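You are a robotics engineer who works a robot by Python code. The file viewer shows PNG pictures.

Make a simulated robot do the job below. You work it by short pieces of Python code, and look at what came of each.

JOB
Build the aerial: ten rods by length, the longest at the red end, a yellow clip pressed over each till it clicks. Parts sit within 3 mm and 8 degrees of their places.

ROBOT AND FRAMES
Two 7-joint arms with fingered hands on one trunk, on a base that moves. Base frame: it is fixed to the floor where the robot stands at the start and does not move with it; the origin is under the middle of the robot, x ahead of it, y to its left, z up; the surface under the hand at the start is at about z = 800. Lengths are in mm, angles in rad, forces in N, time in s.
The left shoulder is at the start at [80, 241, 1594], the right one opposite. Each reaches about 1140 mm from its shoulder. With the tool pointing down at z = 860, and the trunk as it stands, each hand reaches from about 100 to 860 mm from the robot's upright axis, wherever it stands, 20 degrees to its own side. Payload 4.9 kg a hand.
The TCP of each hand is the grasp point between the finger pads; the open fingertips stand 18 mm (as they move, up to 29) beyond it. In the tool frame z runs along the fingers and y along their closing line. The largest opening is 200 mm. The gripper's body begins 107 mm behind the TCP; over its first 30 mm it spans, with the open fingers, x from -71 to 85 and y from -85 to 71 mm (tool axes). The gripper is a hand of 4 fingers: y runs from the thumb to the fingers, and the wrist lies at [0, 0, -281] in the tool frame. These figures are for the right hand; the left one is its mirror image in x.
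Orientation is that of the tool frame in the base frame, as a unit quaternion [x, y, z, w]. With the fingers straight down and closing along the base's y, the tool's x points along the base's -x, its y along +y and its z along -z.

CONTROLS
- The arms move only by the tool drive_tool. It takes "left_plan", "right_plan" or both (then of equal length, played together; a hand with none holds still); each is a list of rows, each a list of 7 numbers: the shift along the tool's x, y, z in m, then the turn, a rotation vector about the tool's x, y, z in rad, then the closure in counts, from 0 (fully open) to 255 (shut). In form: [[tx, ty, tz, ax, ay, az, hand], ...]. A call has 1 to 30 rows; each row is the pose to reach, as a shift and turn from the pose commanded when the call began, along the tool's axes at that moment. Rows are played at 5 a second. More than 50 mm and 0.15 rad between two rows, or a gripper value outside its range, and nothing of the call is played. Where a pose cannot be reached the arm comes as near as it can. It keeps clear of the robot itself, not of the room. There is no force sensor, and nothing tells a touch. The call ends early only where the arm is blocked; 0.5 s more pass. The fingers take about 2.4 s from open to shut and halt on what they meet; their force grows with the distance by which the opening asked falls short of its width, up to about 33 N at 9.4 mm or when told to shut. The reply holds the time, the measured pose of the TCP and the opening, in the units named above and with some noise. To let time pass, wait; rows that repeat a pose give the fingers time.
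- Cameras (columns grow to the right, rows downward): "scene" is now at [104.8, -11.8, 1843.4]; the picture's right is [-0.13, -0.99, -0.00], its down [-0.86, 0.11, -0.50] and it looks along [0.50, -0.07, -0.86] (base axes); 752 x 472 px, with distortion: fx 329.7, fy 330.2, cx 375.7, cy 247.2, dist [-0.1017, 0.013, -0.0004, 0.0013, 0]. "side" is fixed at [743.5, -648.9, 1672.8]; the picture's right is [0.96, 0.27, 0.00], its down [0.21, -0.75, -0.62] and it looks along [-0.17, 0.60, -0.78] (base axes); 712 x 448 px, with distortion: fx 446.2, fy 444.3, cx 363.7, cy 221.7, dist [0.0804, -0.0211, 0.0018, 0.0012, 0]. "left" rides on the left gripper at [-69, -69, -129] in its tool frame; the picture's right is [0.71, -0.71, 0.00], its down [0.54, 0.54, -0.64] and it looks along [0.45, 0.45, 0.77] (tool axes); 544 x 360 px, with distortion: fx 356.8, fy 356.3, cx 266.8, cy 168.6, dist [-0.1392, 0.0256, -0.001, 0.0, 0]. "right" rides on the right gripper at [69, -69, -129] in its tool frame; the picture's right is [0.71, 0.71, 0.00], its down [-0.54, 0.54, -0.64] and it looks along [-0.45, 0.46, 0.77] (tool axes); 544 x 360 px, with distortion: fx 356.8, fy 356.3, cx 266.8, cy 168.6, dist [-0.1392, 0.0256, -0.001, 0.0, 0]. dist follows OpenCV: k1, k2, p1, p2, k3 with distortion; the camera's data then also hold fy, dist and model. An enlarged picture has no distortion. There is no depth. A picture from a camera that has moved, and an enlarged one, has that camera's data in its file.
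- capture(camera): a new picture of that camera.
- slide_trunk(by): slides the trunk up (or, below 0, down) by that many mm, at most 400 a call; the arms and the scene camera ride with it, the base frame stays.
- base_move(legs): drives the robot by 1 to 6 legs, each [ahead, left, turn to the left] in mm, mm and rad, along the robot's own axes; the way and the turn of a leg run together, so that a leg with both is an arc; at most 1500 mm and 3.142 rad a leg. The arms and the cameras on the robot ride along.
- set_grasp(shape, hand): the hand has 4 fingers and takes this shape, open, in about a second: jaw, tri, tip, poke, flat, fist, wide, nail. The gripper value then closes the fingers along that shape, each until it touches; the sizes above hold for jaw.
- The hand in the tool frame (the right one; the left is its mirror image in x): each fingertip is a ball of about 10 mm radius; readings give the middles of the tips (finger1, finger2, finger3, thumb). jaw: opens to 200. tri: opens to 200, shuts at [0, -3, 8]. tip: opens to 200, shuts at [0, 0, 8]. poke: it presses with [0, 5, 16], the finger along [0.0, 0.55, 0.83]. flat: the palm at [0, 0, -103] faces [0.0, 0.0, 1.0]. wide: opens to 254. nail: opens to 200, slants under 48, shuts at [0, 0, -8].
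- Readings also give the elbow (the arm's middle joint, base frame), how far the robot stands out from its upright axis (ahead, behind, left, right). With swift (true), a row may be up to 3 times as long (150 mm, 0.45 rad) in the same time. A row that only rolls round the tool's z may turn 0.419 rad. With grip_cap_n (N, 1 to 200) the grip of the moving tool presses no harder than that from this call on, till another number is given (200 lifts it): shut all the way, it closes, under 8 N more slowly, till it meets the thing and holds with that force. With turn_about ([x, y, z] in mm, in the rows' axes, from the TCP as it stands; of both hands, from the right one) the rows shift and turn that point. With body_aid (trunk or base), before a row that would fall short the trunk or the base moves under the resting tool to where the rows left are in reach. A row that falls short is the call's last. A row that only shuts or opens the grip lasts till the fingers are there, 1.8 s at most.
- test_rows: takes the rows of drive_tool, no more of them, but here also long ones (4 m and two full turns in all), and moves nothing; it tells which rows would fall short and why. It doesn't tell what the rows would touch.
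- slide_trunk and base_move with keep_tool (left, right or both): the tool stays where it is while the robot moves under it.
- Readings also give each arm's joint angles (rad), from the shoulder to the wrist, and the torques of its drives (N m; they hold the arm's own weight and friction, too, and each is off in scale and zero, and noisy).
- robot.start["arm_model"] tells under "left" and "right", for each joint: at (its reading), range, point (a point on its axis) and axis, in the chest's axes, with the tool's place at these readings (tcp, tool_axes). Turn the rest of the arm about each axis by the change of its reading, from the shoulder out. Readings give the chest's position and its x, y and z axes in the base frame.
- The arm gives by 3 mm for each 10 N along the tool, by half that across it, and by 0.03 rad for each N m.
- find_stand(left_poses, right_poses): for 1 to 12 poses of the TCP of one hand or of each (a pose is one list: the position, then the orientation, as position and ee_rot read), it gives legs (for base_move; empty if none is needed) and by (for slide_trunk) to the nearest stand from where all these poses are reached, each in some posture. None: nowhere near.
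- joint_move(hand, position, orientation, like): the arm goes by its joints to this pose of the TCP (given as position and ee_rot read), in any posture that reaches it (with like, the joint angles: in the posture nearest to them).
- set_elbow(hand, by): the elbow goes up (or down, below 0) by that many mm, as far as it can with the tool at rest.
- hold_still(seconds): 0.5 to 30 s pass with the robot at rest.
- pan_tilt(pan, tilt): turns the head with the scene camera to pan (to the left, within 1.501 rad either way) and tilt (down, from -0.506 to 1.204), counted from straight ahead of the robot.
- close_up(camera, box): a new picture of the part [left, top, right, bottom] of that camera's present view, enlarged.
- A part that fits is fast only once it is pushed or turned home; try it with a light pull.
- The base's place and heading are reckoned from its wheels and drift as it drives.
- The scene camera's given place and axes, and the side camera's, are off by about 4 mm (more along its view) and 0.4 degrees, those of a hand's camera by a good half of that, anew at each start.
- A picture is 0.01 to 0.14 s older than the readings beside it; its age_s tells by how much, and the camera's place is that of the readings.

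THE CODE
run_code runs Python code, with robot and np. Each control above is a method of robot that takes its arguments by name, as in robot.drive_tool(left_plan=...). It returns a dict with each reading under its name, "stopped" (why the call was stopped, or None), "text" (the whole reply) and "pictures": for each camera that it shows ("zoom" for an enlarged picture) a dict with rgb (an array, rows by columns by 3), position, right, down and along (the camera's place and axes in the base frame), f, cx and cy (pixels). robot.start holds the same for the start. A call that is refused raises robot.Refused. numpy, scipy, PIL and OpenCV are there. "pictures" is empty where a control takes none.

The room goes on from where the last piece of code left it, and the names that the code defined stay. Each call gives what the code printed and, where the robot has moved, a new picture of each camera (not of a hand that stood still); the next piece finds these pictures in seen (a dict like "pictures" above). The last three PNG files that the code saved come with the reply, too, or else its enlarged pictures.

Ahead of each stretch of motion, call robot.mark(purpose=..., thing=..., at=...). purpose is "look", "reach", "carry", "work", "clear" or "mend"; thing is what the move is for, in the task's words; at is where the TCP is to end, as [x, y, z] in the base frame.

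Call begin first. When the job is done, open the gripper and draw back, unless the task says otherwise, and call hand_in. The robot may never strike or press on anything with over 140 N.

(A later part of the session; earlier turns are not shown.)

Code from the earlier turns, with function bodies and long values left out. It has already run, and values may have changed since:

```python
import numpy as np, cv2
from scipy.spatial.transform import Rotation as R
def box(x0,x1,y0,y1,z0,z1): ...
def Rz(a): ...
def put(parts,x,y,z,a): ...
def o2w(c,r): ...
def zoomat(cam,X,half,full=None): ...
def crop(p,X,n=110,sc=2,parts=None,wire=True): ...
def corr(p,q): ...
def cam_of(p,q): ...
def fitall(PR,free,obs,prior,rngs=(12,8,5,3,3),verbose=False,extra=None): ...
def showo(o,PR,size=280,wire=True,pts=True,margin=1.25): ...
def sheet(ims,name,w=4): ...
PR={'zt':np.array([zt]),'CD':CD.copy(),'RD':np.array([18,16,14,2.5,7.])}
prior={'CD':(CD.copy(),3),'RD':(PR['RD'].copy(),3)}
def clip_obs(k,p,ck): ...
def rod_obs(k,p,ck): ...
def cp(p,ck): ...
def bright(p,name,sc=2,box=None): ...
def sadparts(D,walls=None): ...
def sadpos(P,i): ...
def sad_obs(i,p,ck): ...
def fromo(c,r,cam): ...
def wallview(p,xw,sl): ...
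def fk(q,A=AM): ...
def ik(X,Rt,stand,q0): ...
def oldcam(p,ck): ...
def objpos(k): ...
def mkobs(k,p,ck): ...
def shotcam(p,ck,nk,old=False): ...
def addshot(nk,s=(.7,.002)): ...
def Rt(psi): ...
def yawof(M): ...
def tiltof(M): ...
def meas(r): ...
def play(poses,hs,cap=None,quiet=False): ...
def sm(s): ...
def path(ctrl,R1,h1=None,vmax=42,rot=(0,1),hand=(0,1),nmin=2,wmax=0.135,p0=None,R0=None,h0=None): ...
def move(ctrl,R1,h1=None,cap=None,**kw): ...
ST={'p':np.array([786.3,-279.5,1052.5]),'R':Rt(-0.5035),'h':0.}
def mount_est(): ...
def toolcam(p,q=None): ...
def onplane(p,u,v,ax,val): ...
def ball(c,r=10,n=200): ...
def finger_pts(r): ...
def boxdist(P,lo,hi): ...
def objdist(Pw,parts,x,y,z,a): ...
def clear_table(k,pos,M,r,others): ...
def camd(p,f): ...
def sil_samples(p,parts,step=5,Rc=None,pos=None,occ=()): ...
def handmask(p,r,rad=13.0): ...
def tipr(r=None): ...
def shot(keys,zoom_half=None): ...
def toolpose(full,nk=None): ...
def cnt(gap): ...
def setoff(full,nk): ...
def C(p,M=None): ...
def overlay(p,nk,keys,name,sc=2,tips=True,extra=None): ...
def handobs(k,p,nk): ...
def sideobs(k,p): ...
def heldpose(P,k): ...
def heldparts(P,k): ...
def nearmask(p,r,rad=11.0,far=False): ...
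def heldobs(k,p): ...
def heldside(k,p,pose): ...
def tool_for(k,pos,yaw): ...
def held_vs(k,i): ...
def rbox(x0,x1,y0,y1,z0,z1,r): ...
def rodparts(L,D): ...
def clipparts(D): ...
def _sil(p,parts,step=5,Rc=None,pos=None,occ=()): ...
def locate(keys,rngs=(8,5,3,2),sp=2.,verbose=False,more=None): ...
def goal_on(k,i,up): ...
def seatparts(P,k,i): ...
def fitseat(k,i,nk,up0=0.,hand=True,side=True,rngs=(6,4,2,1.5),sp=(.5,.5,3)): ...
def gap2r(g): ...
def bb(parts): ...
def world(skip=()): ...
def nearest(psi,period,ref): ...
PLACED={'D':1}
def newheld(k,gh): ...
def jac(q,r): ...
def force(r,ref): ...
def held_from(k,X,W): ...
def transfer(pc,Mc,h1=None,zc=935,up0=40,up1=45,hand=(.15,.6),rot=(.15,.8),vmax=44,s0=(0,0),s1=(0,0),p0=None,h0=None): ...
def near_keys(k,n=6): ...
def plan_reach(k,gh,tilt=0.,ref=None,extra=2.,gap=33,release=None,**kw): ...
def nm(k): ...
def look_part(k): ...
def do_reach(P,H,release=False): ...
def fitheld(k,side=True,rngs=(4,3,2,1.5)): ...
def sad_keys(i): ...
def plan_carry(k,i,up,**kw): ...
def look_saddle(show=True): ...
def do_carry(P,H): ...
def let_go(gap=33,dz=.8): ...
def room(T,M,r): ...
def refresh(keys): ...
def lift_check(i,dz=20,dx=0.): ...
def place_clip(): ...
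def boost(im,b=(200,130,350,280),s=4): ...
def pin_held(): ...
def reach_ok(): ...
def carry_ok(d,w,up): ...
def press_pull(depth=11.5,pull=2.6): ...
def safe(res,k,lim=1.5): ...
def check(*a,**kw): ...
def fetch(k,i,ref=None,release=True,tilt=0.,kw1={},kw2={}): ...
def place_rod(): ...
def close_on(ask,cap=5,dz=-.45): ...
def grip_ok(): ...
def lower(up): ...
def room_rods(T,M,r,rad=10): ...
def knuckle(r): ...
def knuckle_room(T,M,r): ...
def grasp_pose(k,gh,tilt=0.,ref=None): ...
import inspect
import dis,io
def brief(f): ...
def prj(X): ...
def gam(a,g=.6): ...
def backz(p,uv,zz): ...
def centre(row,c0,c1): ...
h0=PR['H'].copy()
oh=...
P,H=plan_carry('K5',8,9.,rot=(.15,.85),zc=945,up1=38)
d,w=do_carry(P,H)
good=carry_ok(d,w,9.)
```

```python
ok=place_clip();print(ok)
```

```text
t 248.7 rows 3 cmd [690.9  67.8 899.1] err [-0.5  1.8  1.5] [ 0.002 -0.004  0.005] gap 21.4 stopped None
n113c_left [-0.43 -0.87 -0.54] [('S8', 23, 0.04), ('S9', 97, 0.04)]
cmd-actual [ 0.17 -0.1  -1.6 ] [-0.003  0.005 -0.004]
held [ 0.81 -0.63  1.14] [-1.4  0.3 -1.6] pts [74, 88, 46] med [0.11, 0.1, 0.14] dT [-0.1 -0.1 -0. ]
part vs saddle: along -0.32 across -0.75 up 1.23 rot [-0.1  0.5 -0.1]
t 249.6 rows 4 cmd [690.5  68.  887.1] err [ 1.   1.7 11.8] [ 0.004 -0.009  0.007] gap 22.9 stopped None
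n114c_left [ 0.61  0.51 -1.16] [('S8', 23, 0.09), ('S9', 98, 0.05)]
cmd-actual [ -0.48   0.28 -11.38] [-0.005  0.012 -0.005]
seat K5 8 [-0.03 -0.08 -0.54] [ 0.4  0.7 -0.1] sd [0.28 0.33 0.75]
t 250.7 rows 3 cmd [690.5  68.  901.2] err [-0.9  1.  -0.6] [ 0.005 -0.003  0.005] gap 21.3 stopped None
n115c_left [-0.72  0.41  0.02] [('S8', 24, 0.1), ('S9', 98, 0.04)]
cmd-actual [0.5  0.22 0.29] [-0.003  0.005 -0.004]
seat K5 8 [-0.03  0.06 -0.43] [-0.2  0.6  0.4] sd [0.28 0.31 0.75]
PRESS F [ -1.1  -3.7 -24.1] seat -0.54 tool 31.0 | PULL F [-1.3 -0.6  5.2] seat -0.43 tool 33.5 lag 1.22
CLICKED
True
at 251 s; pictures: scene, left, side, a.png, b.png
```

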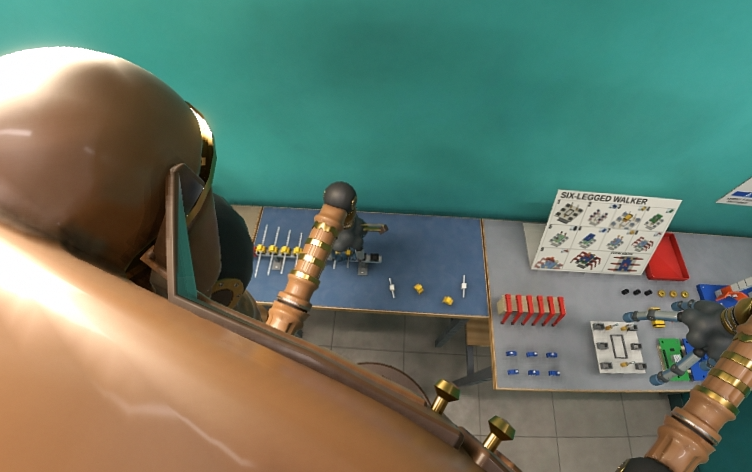

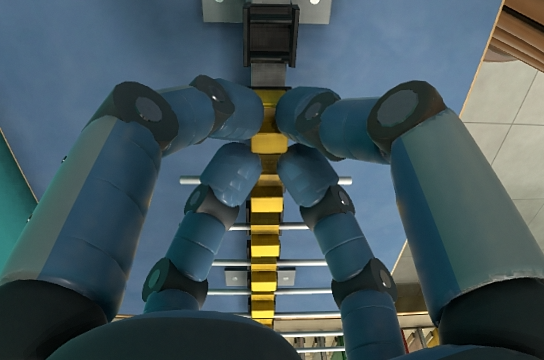

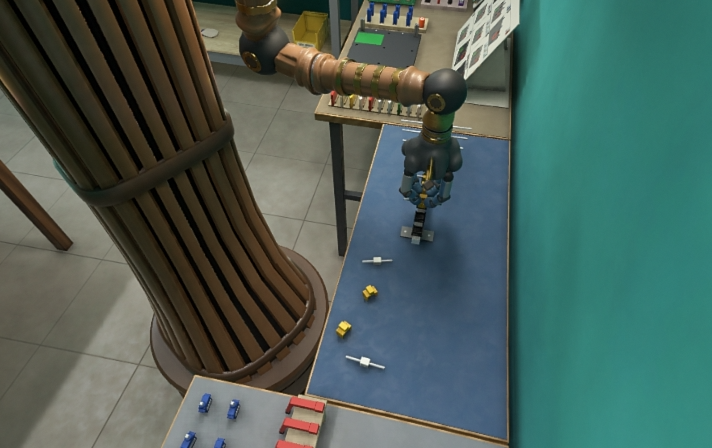

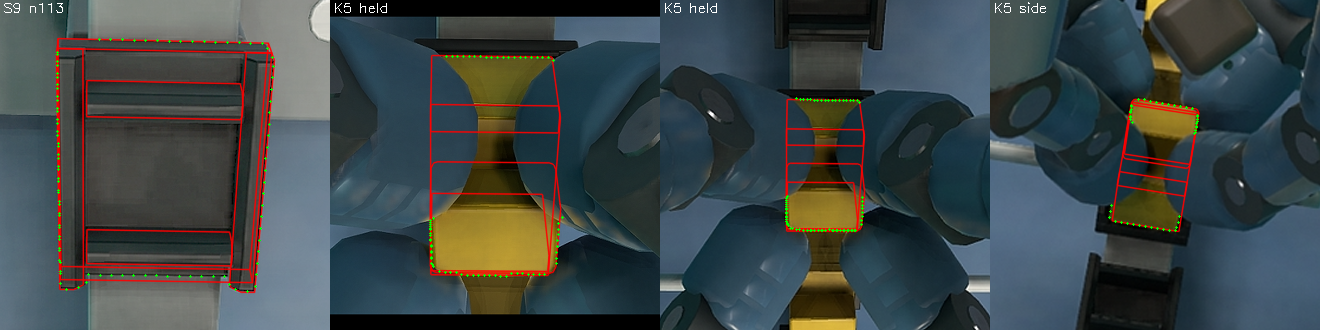

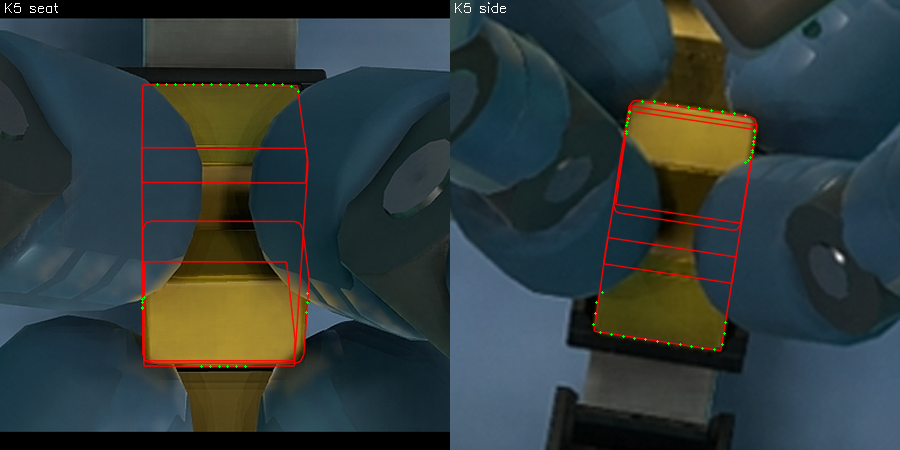

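```python
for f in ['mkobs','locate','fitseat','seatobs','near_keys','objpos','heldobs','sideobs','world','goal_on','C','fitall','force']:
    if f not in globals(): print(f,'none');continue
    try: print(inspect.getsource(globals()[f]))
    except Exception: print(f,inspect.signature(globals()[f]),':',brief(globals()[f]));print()
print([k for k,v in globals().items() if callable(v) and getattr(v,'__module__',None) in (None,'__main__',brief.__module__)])
```

```text
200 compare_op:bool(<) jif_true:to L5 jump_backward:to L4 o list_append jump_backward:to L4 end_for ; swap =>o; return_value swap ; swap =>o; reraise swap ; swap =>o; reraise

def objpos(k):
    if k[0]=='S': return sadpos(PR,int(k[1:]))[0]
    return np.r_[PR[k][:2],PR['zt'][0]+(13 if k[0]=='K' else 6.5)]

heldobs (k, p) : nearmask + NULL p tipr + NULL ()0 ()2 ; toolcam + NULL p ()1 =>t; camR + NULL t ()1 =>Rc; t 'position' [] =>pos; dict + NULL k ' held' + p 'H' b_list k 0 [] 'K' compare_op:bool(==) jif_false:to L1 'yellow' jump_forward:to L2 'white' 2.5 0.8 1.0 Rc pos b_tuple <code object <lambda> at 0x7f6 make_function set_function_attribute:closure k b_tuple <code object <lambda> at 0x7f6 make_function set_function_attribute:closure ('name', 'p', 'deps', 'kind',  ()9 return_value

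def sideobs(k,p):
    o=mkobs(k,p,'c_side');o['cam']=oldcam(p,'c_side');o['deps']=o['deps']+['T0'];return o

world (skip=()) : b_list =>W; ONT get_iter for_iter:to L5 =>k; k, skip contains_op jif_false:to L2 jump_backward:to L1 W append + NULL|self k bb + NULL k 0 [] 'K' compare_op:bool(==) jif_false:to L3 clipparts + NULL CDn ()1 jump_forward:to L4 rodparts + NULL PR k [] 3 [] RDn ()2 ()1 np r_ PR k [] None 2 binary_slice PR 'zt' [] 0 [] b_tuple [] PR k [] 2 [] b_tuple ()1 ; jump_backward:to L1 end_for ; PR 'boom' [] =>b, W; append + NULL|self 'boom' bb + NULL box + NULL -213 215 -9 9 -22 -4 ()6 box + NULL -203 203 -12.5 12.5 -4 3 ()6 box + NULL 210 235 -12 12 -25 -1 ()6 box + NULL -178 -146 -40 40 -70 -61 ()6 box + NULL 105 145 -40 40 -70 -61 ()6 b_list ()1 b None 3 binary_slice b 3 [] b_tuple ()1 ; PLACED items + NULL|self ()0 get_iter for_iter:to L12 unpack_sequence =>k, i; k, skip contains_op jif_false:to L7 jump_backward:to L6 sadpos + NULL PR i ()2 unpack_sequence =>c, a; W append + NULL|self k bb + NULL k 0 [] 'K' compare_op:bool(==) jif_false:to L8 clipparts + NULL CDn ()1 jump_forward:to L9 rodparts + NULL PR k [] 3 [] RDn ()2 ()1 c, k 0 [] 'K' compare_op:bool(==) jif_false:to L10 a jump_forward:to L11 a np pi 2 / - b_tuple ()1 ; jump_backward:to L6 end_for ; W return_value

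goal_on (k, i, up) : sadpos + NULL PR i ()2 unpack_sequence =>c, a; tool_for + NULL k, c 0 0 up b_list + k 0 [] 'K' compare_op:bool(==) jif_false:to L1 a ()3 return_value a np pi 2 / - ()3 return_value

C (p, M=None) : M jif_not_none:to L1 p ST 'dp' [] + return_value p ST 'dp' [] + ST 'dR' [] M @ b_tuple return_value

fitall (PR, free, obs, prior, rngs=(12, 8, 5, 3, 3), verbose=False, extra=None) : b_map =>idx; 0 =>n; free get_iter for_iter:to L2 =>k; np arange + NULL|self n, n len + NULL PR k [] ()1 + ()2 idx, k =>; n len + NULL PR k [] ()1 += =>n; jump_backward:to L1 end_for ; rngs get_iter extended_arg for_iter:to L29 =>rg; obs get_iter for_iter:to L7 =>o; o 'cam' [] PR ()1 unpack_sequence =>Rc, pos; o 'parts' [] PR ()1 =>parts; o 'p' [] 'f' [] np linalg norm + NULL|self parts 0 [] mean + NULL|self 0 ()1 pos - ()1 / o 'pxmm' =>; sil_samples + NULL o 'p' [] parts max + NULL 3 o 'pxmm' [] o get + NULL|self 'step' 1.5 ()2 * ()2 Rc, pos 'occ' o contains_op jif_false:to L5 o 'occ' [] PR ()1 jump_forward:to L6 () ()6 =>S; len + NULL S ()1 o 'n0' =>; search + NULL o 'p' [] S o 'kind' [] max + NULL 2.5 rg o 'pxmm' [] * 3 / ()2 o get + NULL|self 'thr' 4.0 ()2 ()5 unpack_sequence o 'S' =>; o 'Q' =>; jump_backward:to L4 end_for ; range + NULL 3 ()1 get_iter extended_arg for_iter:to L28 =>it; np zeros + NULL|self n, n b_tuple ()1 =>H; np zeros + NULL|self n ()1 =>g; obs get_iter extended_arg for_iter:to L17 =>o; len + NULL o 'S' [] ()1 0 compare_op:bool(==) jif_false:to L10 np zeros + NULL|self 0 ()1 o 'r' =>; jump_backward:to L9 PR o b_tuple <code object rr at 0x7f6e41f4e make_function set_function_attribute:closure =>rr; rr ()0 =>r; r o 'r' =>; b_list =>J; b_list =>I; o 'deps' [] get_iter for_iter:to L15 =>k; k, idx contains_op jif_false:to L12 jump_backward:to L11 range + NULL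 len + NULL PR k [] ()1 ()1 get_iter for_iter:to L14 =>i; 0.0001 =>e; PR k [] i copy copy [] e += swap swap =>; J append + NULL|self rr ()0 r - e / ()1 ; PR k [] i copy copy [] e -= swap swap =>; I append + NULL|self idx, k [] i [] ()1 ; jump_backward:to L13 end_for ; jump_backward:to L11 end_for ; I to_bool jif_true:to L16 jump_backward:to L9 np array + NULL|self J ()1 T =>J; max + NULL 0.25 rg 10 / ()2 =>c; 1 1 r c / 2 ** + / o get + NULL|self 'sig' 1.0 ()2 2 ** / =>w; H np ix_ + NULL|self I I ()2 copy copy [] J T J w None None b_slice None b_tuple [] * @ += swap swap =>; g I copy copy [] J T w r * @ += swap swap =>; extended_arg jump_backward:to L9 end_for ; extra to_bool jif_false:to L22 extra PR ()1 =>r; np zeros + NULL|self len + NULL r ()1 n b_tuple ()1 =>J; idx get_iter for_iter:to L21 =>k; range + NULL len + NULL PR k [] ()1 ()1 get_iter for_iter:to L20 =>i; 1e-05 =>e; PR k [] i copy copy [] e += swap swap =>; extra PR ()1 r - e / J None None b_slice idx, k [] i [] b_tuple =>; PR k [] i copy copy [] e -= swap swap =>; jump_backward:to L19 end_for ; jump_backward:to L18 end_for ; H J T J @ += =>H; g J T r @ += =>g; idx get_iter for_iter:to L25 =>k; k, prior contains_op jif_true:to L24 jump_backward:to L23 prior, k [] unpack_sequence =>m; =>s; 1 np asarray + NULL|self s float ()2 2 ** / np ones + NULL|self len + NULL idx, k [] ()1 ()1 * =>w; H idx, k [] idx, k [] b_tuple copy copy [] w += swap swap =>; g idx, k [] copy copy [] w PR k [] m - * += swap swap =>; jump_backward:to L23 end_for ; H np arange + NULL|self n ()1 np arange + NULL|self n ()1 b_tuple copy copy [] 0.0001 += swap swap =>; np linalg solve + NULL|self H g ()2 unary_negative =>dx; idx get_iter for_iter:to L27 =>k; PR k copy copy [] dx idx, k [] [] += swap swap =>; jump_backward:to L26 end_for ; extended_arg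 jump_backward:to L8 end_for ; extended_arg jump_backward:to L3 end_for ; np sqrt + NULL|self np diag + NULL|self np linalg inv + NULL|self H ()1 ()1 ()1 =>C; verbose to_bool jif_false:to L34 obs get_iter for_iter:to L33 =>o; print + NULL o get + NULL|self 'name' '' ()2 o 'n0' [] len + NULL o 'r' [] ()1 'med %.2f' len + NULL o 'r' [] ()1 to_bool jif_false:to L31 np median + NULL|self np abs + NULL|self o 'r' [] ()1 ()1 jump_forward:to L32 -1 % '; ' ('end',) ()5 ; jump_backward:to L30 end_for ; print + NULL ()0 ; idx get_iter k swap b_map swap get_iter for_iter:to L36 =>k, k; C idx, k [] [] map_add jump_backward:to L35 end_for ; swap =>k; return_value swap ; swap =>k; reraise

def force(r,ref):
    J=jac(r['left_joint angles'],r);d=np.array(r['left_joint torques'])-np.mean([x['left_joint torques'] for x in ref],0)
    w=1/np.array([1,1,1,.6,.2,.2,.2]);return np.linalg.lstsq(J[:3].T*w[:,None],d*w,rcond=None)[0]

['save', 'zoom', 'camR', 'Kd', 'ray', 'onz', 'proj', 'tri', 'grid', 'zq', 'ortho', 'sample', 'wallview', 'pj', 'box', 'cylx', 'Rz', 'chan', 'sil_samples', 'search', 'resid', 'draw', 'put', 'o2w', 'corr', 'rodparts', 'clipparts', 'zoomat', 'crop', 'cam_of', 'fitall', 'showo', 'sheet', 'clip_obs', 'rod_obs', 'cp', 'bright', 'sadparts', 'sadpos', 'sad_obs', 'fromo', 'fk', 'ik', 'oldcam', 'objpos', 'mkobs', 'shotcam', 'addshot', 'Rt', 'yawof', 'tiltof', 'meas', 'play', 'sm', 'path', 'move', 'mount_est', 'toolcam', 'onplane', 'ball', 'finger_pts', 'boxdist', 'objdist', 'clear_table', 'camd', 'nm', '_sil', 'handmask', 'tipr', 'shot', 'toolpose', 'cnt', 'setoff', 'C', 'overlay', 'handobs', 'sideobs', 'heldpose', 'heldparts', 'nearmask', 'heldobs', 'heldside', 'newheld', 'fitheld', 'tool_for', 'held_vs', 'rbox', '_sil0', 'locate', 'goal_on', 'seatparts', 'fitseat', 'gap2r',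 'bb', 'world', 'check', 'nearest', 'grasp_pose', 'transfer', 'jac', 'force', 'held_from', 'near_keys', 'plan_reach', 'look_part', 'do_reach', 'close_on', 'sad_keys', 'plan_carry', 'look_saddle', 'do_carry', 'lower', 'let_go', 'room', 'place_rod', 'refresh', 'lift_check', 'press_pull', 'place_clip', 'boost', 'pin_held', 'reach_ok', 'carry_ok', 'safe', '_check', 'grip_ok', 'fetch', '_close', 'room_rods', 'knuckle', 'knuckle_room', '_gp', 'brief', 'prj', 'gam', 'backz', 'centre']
at 251 s; pictures: none, as the robot has not moved
```

```python
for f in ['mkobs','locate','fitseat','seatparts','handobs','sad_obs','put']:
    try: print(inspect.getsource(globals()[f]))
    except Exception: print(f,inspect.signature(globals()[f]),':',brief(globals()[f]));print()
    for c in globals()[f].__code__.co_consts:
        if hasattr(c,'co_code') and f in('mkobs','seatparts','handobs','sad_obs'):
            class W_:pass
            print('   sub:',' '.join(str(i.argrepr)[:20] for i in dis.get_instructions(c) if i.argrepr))
```

```text
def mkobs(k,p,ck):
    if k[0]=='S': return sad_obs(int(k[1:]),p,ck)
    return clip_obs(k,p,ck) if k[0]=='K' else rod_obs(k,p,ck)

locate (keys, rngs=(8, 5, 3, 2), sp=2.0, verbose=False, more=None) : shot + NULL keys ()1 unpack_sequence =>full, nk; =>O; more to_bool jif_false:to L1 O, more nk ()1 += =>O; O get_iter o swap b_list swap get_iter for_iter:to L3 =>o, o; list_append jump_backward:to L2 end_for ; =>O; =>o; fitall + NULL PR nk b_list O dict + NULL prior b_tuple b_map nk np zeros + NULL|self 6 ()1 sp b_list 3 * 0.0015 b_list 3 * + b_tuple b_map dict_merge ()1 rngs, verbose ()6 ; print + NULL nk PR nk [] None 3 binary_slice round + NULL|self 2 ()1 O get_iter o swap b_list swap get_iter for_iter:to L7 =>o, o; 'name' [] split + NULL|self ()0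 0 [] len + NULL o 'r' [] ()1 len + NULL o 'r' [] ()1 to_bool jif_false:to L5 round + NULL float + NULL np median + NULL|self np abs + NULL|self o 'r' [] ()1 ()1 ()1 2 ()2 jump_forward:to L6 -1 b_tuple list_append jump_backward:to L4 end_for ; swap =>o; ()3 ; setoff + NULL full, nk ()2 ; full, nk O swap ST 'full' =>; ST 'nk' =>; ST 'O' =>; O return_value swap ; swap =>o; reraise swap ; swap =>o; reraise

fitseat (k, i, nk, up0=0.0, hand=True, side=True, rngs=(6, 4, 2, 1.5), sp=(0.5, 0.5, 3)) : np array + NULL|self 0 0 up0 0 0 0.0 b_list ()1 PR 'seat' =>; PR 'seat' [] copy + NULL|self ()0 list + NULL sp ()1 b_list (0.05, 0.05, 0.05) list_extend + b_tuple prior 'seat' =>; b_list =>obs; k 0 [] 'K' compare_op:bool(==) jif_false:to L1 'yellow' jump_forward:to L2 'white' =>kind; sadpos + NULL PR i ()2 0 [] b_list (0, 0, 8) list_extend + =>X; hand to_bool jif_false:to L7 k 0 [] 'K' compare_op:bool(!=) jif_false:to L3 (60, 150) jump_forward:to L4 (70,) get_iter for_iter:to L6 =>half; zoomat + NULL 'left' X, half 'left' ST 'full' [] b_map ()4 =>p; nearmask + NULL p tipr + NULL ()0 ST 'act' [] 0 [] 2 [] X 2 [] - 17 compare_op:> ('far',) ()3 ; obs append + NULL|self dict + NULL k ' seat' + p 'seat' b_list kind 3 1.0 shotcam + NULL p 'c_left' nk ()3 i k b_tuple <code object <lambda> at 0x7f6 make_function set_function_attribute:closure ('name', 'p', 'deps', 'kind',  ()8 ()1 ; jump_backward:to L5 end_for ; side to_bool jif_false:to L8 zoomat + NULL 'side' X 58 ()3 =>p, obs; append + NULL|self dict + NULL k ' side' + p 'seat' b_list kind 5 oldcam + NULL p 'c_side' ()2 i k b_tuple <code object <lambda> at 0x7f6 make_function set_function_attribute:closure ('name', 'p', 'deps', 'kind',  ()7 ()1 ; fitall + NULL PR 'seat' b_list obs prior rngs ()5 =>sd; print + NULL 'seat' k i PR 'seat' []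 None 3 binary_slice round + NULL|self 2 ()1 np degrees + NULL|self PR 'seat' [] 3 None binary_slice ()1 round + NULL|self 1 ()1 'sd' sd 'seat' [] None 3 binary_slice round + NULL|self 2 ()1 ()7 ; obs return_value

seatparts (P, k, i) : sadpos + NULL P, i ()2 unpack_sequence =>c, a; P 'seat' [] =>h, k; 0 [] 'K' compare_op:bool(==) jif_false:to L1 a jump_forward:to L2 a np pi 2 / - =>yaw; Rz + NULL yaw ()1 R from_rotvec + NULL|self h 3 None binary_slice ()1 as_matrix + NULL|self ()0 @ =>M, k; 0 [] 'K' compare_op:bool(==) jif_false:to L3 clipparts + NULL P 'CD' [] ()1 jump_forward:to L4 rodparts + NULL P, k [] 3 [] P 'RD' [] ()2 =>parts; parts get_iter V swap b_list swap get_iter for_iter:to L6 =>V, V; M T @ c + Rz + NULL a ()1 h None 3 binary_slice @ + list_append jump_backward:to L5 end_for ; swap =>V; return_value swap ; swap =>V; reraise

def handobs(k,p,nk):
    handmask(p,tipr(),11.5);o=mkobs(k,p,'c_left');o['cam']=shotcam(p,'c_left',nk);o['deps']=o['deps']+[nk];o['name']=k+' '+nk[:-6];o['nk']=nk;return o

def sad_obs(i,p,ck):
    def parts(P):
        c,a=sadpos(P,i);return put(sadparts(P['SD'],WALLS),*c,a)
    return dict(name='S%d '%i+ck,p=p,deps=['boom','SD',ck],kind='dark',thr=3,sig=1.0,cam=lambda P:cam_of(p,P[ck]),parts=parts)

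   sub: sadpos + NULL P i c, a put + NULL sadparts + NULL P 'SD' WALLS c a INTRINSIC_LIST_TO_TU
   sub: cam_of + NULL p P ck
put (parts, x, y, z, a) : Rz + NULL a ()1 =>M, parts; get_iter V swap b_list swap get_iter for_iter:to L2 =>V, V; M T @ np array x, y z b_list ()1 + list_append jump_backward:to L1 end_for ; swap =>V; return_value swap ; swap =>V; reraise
at 251 s; pictures: none, as the robot has not moved
```

```python
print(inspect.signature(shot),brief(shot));print(brief(handmask));print(brief(rod_obs));print(brief(clip_obs));print(brief(setoff))
```

```text
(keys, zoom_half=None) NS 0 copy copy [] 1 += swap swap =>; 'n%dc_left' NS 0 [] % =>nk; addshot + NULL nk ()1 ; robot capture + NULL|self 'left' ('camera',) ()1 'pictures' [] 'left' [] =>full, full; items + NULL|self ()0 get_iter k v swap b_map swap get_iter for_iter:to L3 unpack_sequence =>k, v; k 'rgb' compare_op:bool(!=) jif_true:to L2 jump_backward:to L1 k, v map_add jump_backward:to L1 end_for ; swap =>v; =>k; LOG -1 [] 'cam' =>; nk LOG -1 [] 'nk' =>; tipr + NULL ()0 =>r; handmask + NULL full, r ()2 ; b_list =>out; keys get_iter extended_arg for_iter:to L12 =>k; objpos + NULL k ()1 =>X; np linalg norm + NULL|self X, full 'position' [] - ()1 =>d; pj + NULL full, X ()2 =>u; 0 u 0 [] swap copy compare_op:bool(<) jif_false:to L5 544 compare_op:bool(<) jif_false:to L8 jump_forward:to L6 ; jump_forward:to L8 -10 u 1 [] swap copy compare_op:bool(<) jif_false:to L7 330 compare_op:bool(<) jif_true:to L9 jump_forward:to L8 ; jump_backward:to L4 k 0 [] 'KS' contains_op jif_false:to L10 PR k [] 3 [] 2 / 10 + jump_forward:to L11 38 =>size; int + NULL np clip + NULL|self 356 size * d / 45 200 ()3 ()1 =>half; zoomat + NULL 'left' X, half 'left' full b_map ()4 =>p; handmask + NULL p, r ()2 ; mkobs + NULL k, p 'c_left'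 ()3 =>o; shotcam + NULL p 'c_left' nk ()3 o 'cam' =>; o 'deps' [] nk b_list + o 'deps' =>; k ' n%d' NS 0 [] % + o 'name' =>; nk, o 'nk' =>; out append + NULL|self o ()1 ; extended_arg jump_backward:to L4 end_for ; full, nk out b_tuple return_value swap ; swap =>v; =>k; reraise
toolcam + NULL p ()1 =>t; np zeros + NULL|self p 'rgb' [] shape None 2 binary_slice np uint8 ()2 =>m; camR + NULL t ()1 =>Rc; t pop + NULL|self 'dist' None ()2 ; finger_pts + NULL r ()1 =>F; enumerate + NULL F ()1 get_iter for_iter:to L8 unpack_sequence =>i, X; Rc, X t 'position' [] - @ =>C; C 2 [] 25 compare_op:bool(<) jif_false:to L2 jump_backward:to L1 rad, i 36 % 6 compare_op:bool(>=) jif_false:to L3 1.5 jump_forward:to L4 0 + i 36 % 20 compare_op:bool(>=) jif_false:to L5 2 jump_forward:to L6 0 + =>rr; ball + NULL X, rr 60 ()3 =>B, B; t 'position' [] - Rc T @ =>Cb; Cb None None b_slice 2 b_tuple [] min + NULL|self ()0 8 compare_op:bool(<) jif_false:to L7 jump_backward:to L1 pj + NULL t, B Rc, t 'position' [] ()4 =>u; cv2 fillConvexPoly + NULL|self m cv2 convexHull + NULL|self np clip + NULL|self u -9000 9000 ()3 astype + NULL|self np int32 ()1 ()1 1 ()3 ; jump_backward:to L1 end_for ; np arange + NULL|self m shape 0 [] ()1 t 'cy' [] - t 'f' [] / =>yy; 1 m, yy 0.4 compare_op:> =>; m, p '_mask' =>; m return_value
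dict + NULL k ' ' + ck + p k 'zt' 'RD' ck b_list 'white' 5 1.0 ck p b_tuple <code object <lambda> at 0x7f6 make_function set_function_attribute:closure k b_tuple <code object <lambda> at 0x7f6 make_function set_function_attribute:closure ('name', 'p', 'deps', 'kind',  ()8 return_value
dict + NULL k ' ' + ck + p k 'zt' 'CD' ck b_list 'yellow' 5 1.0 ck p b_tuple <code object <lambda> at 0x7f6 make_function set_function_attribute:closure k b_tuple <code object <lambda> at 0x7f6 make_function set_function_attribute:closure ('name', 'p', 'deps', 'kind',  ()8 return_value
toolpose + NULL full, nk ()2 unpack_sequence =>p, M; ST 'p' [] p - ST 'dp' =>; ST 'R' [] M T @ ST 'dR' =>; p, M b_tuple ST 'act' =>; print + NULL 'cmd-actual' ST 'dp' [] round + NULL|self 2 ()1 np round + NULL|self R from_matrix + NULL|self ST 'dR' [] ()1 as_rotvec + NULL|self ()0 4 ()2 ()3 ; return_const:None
at 251 s; pictures: none, as the robot has not moved
```

```python
_mk=mkobs;_op=objpos
ROD_AT={i:k for k,i in PLACED.items() if k[0]!='K'};ROD_AT.update({9:'J',10:'E'})
for i,k in ROD_AT.items(): PR['R%d'%i]=np.array([0,0,0,PR[k][3],0.]);PR['KP%d'%i]=np.array([0,0,-.48,0.])
PR['SE']=np.array([-211.,-4.2,9.,0.])
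def lmparts(P,k):
    if k=='SE':
        e=P['SE'];b=P['boom'];return put([box(e[0],e[0]+7,e[3]-e[2],e[3]+e[2],e[1]-18,e[1])],*b[:3],b[3])
    i=int(k[2:] if k[0]=='K' else k[1:]);c,a=sadpos(P,i);q=P[k];c=c+Rz(a)@q[:3]
    return put(clipparts(P['CD']),*c,a+q[3]) if k[0]=='K' else put(rodparts(q[3],P['RD']),*c,a-np.pi/2+q[4])
def islm(k): return k=='SE' or k[:2]=='KP' or k[0]=='R'
def objpos(k):
    if not islm(k): return _op(k)
    if k=='SE': return lmparts(PR,k)[0].mean(0)+[0,0,9]
    return sadpos(PR,int(k[2:] if k[0]=='K' else k[1:]))[0]+[0,0,20 if k[0]=='K' else 6.5]
def mkobs(k,p,ck):
    if not islm(k): return _mk(k,p,ck)
    o=dict(name=k+' '+ck,p=p,deps=[k,ck],kind='yellow' if k[0]=='K' else 'white',thr=4,sig=1.0,cam=lambda P:cam_of(p,P[ck]),parts=lambda P:lmparts(P,k))
    if k[0]=='R': o['occ']=lambda P:lmparts(P,'KP'+k[1:])+(lmparts(P,'KP%d'%(int(k[1:])+1)) if int(k[1:])<10 else [])
    if k[0]=='K' and int(k[2:])<10: o['occ']=lambda P:lmparts(P,'KP%d'%(int(k[2:])+1))
    return o
O=locate(['S8','S9']);a0=ST['act'][0].copy()
O=locate(['S8','R7','R6','KP7','KP6']);print(ST['act'][0]-a0)
sheet([showo(o,PR,420,margin=1.2) for o in O],'a.png',3)
```

```text
n116c_left [-0.72  0.41  0.02] [('S8', 24, 0.1), ('S9', 98, 0.05)]
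cmd-actual [0.5  0.22 0.29] [-0.003  0.005 -0.004]
n117c_left [-0.78  0.2   0.53] [('S8', 19, 0.01), ('R7', 17, 0.19), ('R6', 11, 0.65), ('KP7', 29, 0.12), ('KP6', 70, 0.1)]
cmd-actual [0.47 0.06 0.81] [-0.003  0.005 -0.004]
[ 0.028  0.167 -0.523]
at 251 s; pictures: a.png
```

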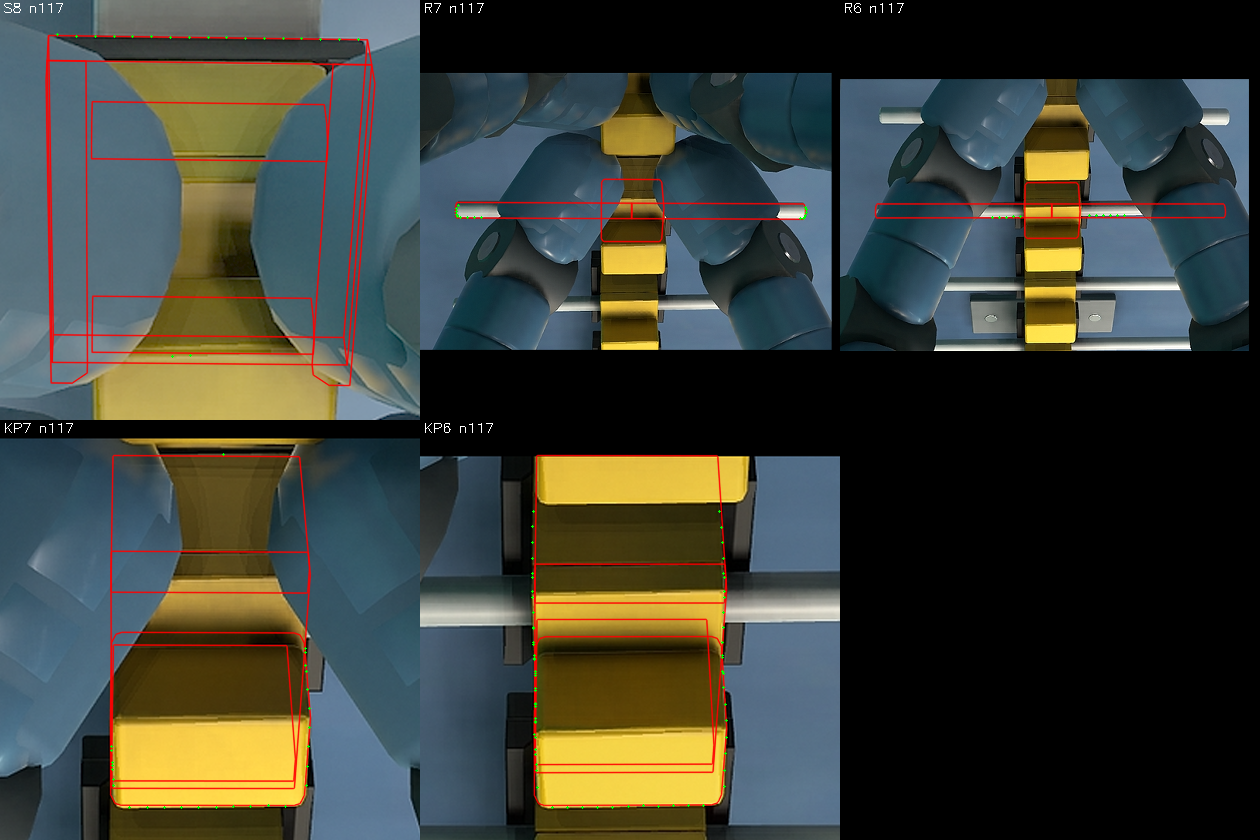

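```python
O=locate(['S8','S9'])
print(PR['J'],PR['K9'],PR['E'],PR['K6'])
P,H=plan_reach('J',10.3,ref=None,extra=2.5,gap=33,release=-2.0,zc=935,rot=(.15,.88))
for p,m in P: print(p.round(1),np.degrees(np.arctan2(-m[1,0],-m[0,0])).round(0))
rows=[list(ST['R'].T@(p-ST['p'])/1000)+list(R.from_matrix(ST['R'].T@m).as_rotvec())+[float(h)] for (p,m),h in zip(P,H)]
t=robot.test_rows(left_plan=rows);print(t['text'][:600])
```

```text
n118c_left [-0.72  0.4   0.02] [('S8', 24, 0.1), ('S9', 98, 0.04)]
cmd-actual [0.5  0.22 0.29] [-0.003  0.005 -0.004]
[ 655.173 -321.712   -0.019   79.154] [ 594.836 -268.354    1.155] [619.307 -82.843   0.307  69.049] [ 625.214 -170.978    0.806]
rows 19 clearance {'B': (3.1, 1), 'K5': (-5.4, 1), 'K10': (4.9, 1), 'J': (4.1, 19)}
[690.5  68.  899.2] -40.0
[690.5  68.  899.2] -40.0
[690.5  67.9 910.7] -40.0
[690.4  65.9 929.3] -40.0
[688.7  46.7 942.5] -40.0
[686.   16.7 944.9] -41.0
[683.  -17.6 945.1] -41.0
[679.7 -55.2 944.7] -42.0
[676.1 -95.2 944.4] -42.0
[ 672.5 -136.7  944.2] -43.0
[ 668.8 -178.6  944.1] -43.0
[ 665.1 -220.   943.8] -44.0
[ 661.6 -260.   941.9] -44.0
[ 658.3 -296.4  933.2] -45.0
[ 656.5 -317.2  907.3] -45.0
[ 656.1 -321.2  877.4] -46.0
[ 656.1 -321.9  852.6] -46.0
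[ 656.1 -322.   833.8] -46.0
[ 656.1 -322.   822.3] -46.0
every row is in reach
left fingertips at the last pose, as now bent (base frame): [[668.0, -334.0, 816.0], [670.0, -308.0, 816.0], [643.0, -307.0, 816.0], [643.0, -333.0, 816.0]]
at 251 s; pictures: scene, side, 1122_zoom.png, 1123_zoom.png
```

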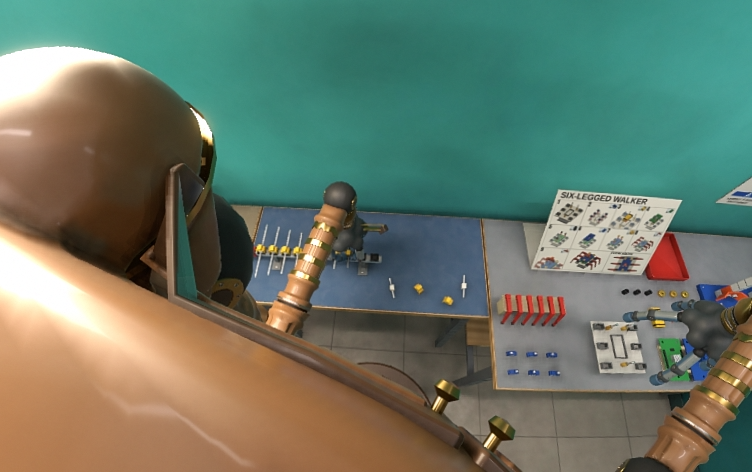

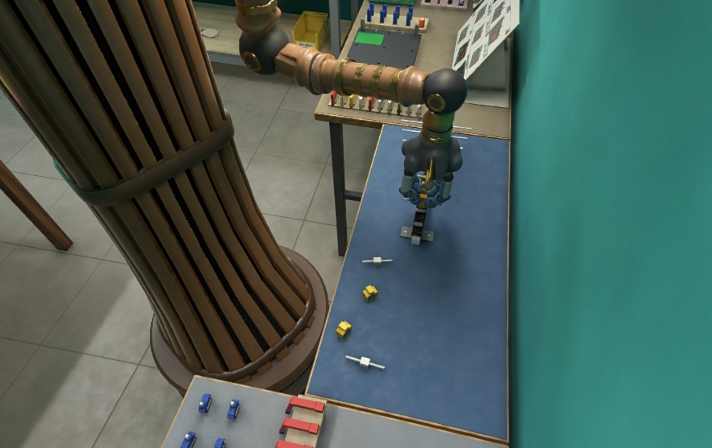

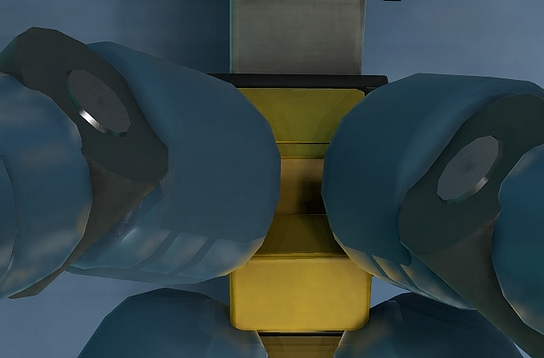

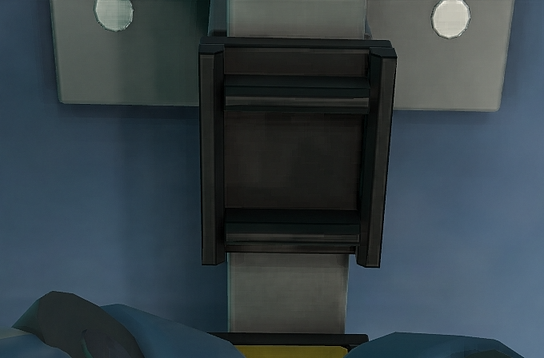

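```python
good=fetch('J',9,ref=None,release=True);print(good,PR['H'])
```

```text
rows 19 clearance {'B': (3.1, 1), 'K5': (-5.4, 1), 'K10': (4.9, 1), 'J': (4.1, 19)}
t 255.4 rows 17 cmd [ 656.1 -322.   822.3] err [-0.1  0.3  0.3] [0.004 0.    0.004] gap 33.4 stopped None
n119c_left [ 0.84 -0.5   0.08] [('J', 56, 0.04), ('K9', 25, 0.11), ('K6', 50, 0.07), ('J', 71, 0.04)]
cmd-actual [ 1.93  0.28 -0.4 ] [-0.006  0.002 -0.002]
part moved [ 0.019 -0.004  0.002]
to goal [ 1.05  0.58 -3.1 ] [-0.3  0.1  0. ]
reach ok
t 256.9 rows 3 cmd [ 657.1 -321.9  818.7] err [-1.5  0.8  0.7] [ 0.001 -0.004  0.004] gap 19.8 stopped None
[[-19.5, -0.7, 7.2], [-0.2, 18.4, 8.6], [17.8, -0.8, 8.1], [0.0, -18.8, 8.4]] r 18.6
n120c_left [0.72 0.4  0.51] [('K9', 20, 0.11), ('K6', 35, 0.09)]
cmd-actual [ 1.05  0.65 -0.99] [-0.001  0.004 -0.002]
held [ 0.19 -0.28  0.05] [-0.1  0.4 -1.2] pts [41, 36] med [0.11, 0.08] dT [0. 0. 0.]
grip ok
rows 16 clearance {'K5': (4.1, 16), 'boom': (4.7, 16), 'held:boom': (4.6, 16)}
t 260.6 rows 16 cmd [693.5  27.6 892.7] err [-1.8  1.6  1.3] [0.    0.003 0.001] gap 20.4 stopped None
r 18.9
n121c_left [-0.41 -0.63 -0.29] [('S9', 10, 0.05), ('S10', 99, 0.07)]
cmd-actual [ 1.27  0.17 -0.39] [-0.001 -0.002  0.002]
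held [ 0.19 -0.31  0.06] [-0.2  0.5 -2. ] pts [42, 38, 28] med [0.13, 0.08, 0.14] dT [-0. -0.  0.]
part vs saddle: along 0.24 across 0.50 up 7.41 rot [-0.   0.2 -0.9]
carry ok
True [ 0.187 -0.309  0.065 -0.003  0.009 -0.035]
at 261 s; pictures: scene, left, side, c.png, a.png
```

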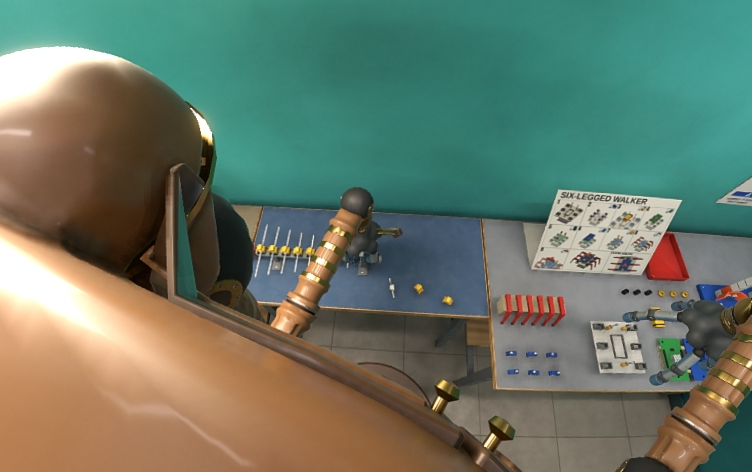

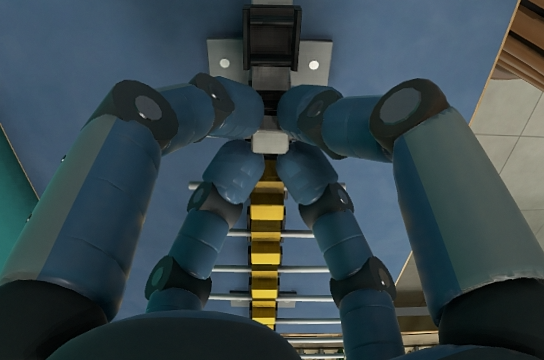

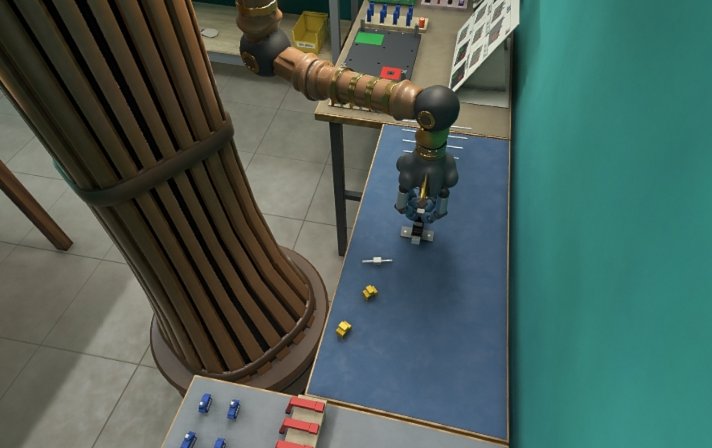

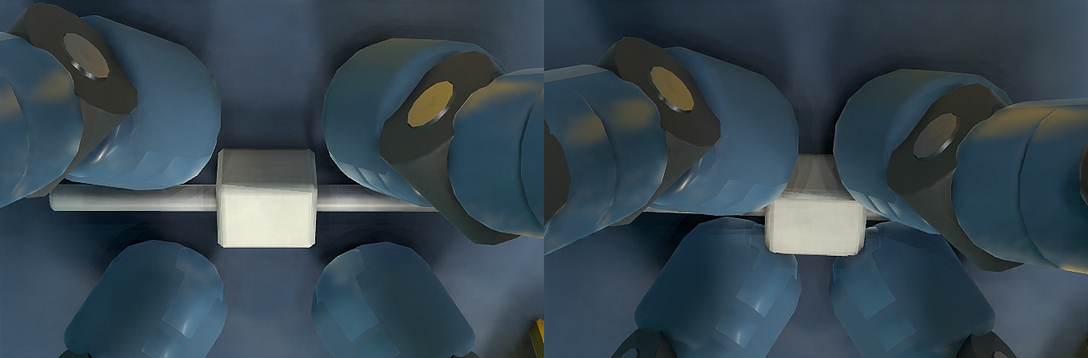

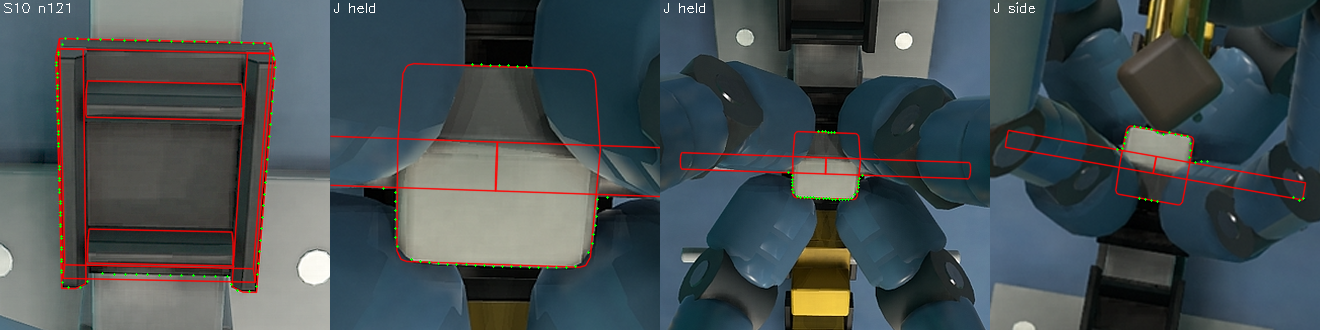

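```python
for _ in range(2):
    prior['H']=(PR['H'].copy(),[.2,.5,.3,.02,.02,.12]);oh=fitheld('J',rngs=(4,2,1.5))
pin_held()
a0=ST['act'][0].copy();keep=(ST['dp'].copy(),ST['dR'].copy(),ST['act'])
O=locate(['S9','R8','KP8','KP7']);print('landmarks vs saddles',ST['act'][0]-a0)
ST['dp'],ST['dR'],ST['act']=keep
ok=place_rod()
```

```text
held [ 0.18 -0.32  0.08] [-0.3  0.6 -2.4] pts [42, 38, 28] med [0.13, 0.08, 0.11] dT [-0. -0.  0.]
held [ 0.17 -0.33  0.11] [-0.3  0.6 -2.4] pts [42, 38, 27] med [0.12, 0.08, 0.11] dT [-0.  0.  0.]
n122c_left [-0.21 -0.83  0.38] [('S9', 10, 0.02), ('R8', 5, 0.1), ('KP8', 27, 0.04), ('KP7', 54, 0.06)]
cmd-actual [ 1.49 -0.09  0.24] [-0.001 -0.002  0.002]
landmarks vs saddles [-0.222  0.255 -0.639]
t 261.4 rows 3 cmd [693.6  27.5 887.3] err [-0.5  1.   2.3] [ 0.001 -0.002  0.   ] gap 19.9 stopped None
n123c_left [-1.28  0.43 -0.71] [('S9', 7, 0.02), ('S10', 95, 0.08)]
cmd-actual [ 0.47  0.11 -1.21] [0.001 0.004 0.   ]
held [ 0.17 -0.32  0.12] [-0.4  0.5 -2.3] pts [42, 38, 21] med [0.12, 0.06, 0.2] dT [-0.   0.2  0.2]
part vs saddle: along 0.06 across -0.55 up 2.95 rot [-0.2 -0.4  0.2]
t 262.7 rows 2 cmd [693.6  27.5 888.1] err [-1.   1.   0.9] [ 0.001 -0.002  0.   ] gap 33.5 stopped None
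n124c_left [ 0.11 -1.05 -0.49] [('S9', 26, 0.05), ('S10', 100, 0.08)]
cmd-actual [ 1.1   0.4  -1.34] [0.    0.007 0.002]
seat J 9 [ 0.06  0.05 -0.17] [ 1.  -0.2  0.3] sd [0.44 0.31 0.73]
SEATED
at 263 s; pictures: scene, left, side, a.png, b.png
```

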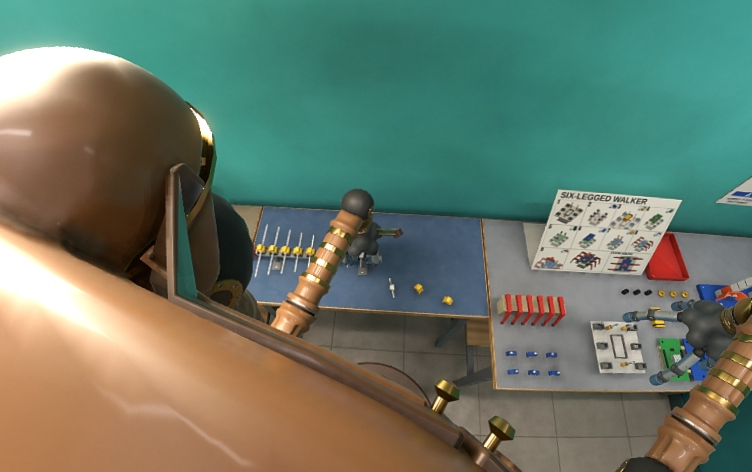

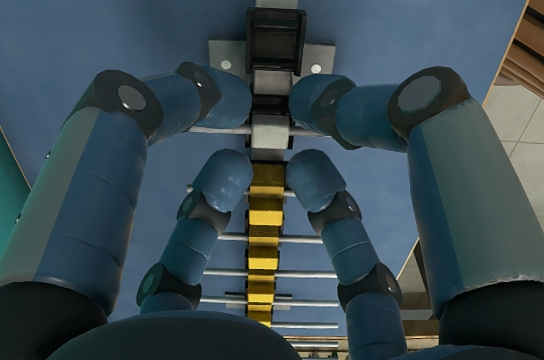

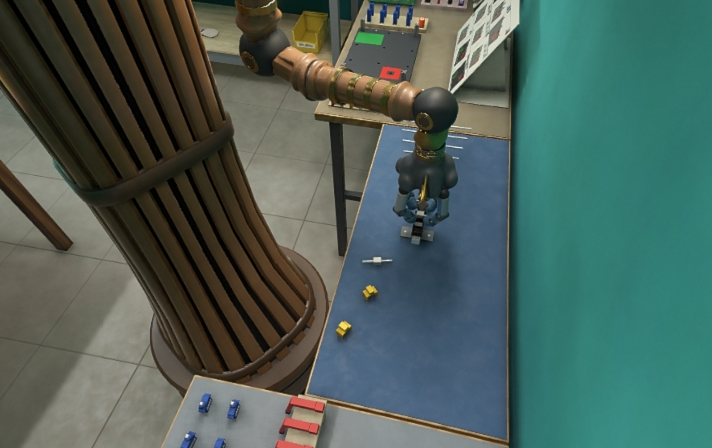

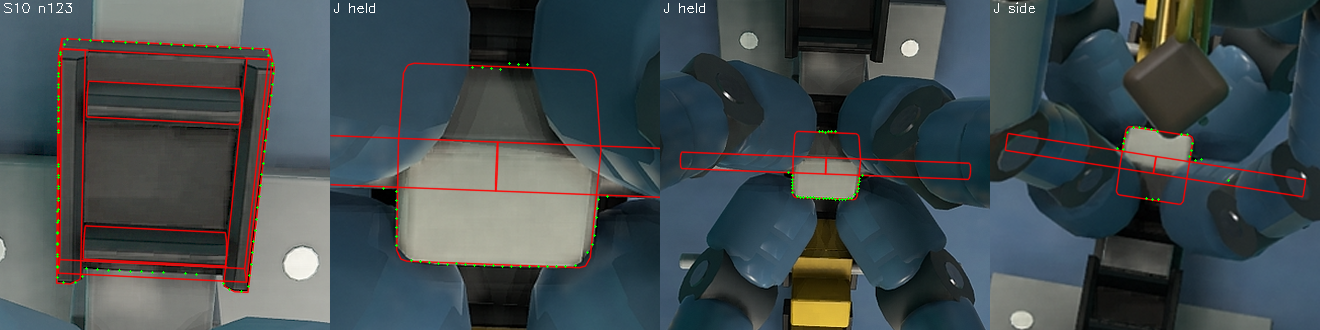

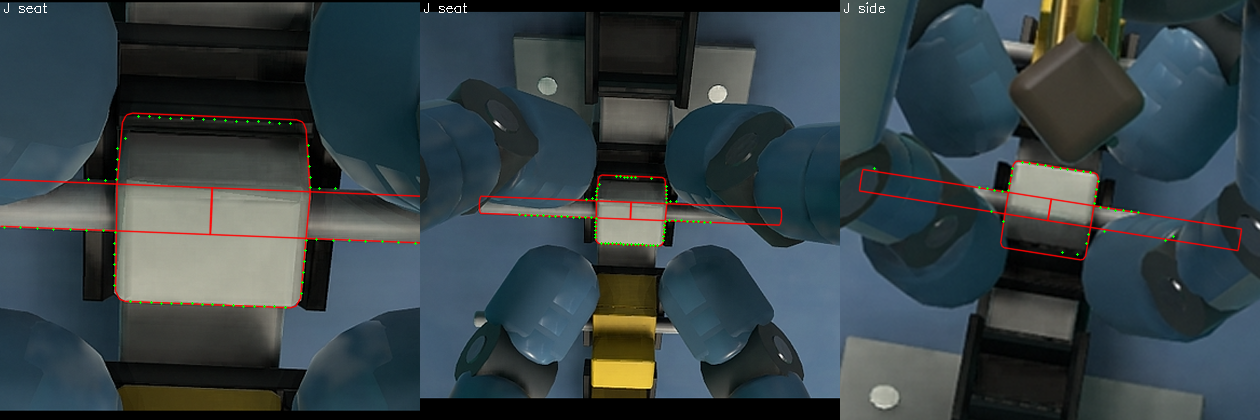

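```python
good=fetch('K9',9,ref=np.radians(-70),release=False);print(good,PR['H'])
```

```text
rows 14 clearance {'boom': (3.1, 1), 'K5': (2.4, 1), 'J': (5.0, 1), 'K9': (4.1, 14)}
t 266.0 rows 14 cmd [ 595.7 -268.7  836.7] err [0.8 1.2 0.3] [ 0.006 -0.002 -0.002] gap 31.9 stopped None
n125c_left [0.38 0.76 0.23] [('K9', 37, 0.04), ('K6', 70, 0.08), ('E', 38, 0.1), ('K9', 49, 0.05)]
cmd-actual [ 1.11 -1.44 -0.53] [-0.007  0.002  0.   ]
part moved [ 0.071 -0.023  0.001]
to goal [ 0.28 -1.16 -2.73] [-0.4  0.1  0.1]
reach ok
t 267.3 rows 3 cmd [ 595.8 -270.3  833.5] err [1.1 2.5 0.6] [ 0.001 -0.003 -0.002] gap 20.8 stopped None
[[-18.8, 0.1, 6.2], [-0.5, 17.9, 7.0], [18.0, 0.4, 7.6], [-1.1, -18.5, 7.2]] r 18.3
n126c_left [1.28 1.31 0.22] [('K6', 70, 0.08), ('E', 10, 0.12)]
cmd-actual [ 1.14 -0.63 -0.96] [-0.001  0.005  0.003]
held [-0.01 -0.33  0.28] [-0.2  2.  -2. ] pts [88, 86] med [0.07, 0.07] dT [0. 0. 0.]
grip ok
rows 14 clearance {'held:boom': (5.6, 14)}
t 270.6 rows 14 cmd [693.5  27.1 908.3] err [-0.8  1.2  1.8] [0.006 0.006 0.   ] gap 20.7 stopped None
r 18.2
n127c_left [-1.41  0.43 -0.27] [('S9', 29, 0.03), ('S10', 102, 0.07)]
cmd-actual [ 1.44 -0.31 -1.  ] [-0.004 -0.004  0.002]
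held [-0.02 -0.46  0.3 ] [-0.4  2.2 -2.5] pts [92, 86, 43] med [0.07, 0.05, 0.14] dT [-0.1 -0.1 -0.1]
part vs saddle: along 0.80 across 0.49 up 9.02 rot [ 0.  -0.1 -0.6]
carry ok
True [-0.018 -0.464  0.298 -0.007  0.038 -0.044]
at 271 s; pictures: scene, left, side, c.png, a.png
```

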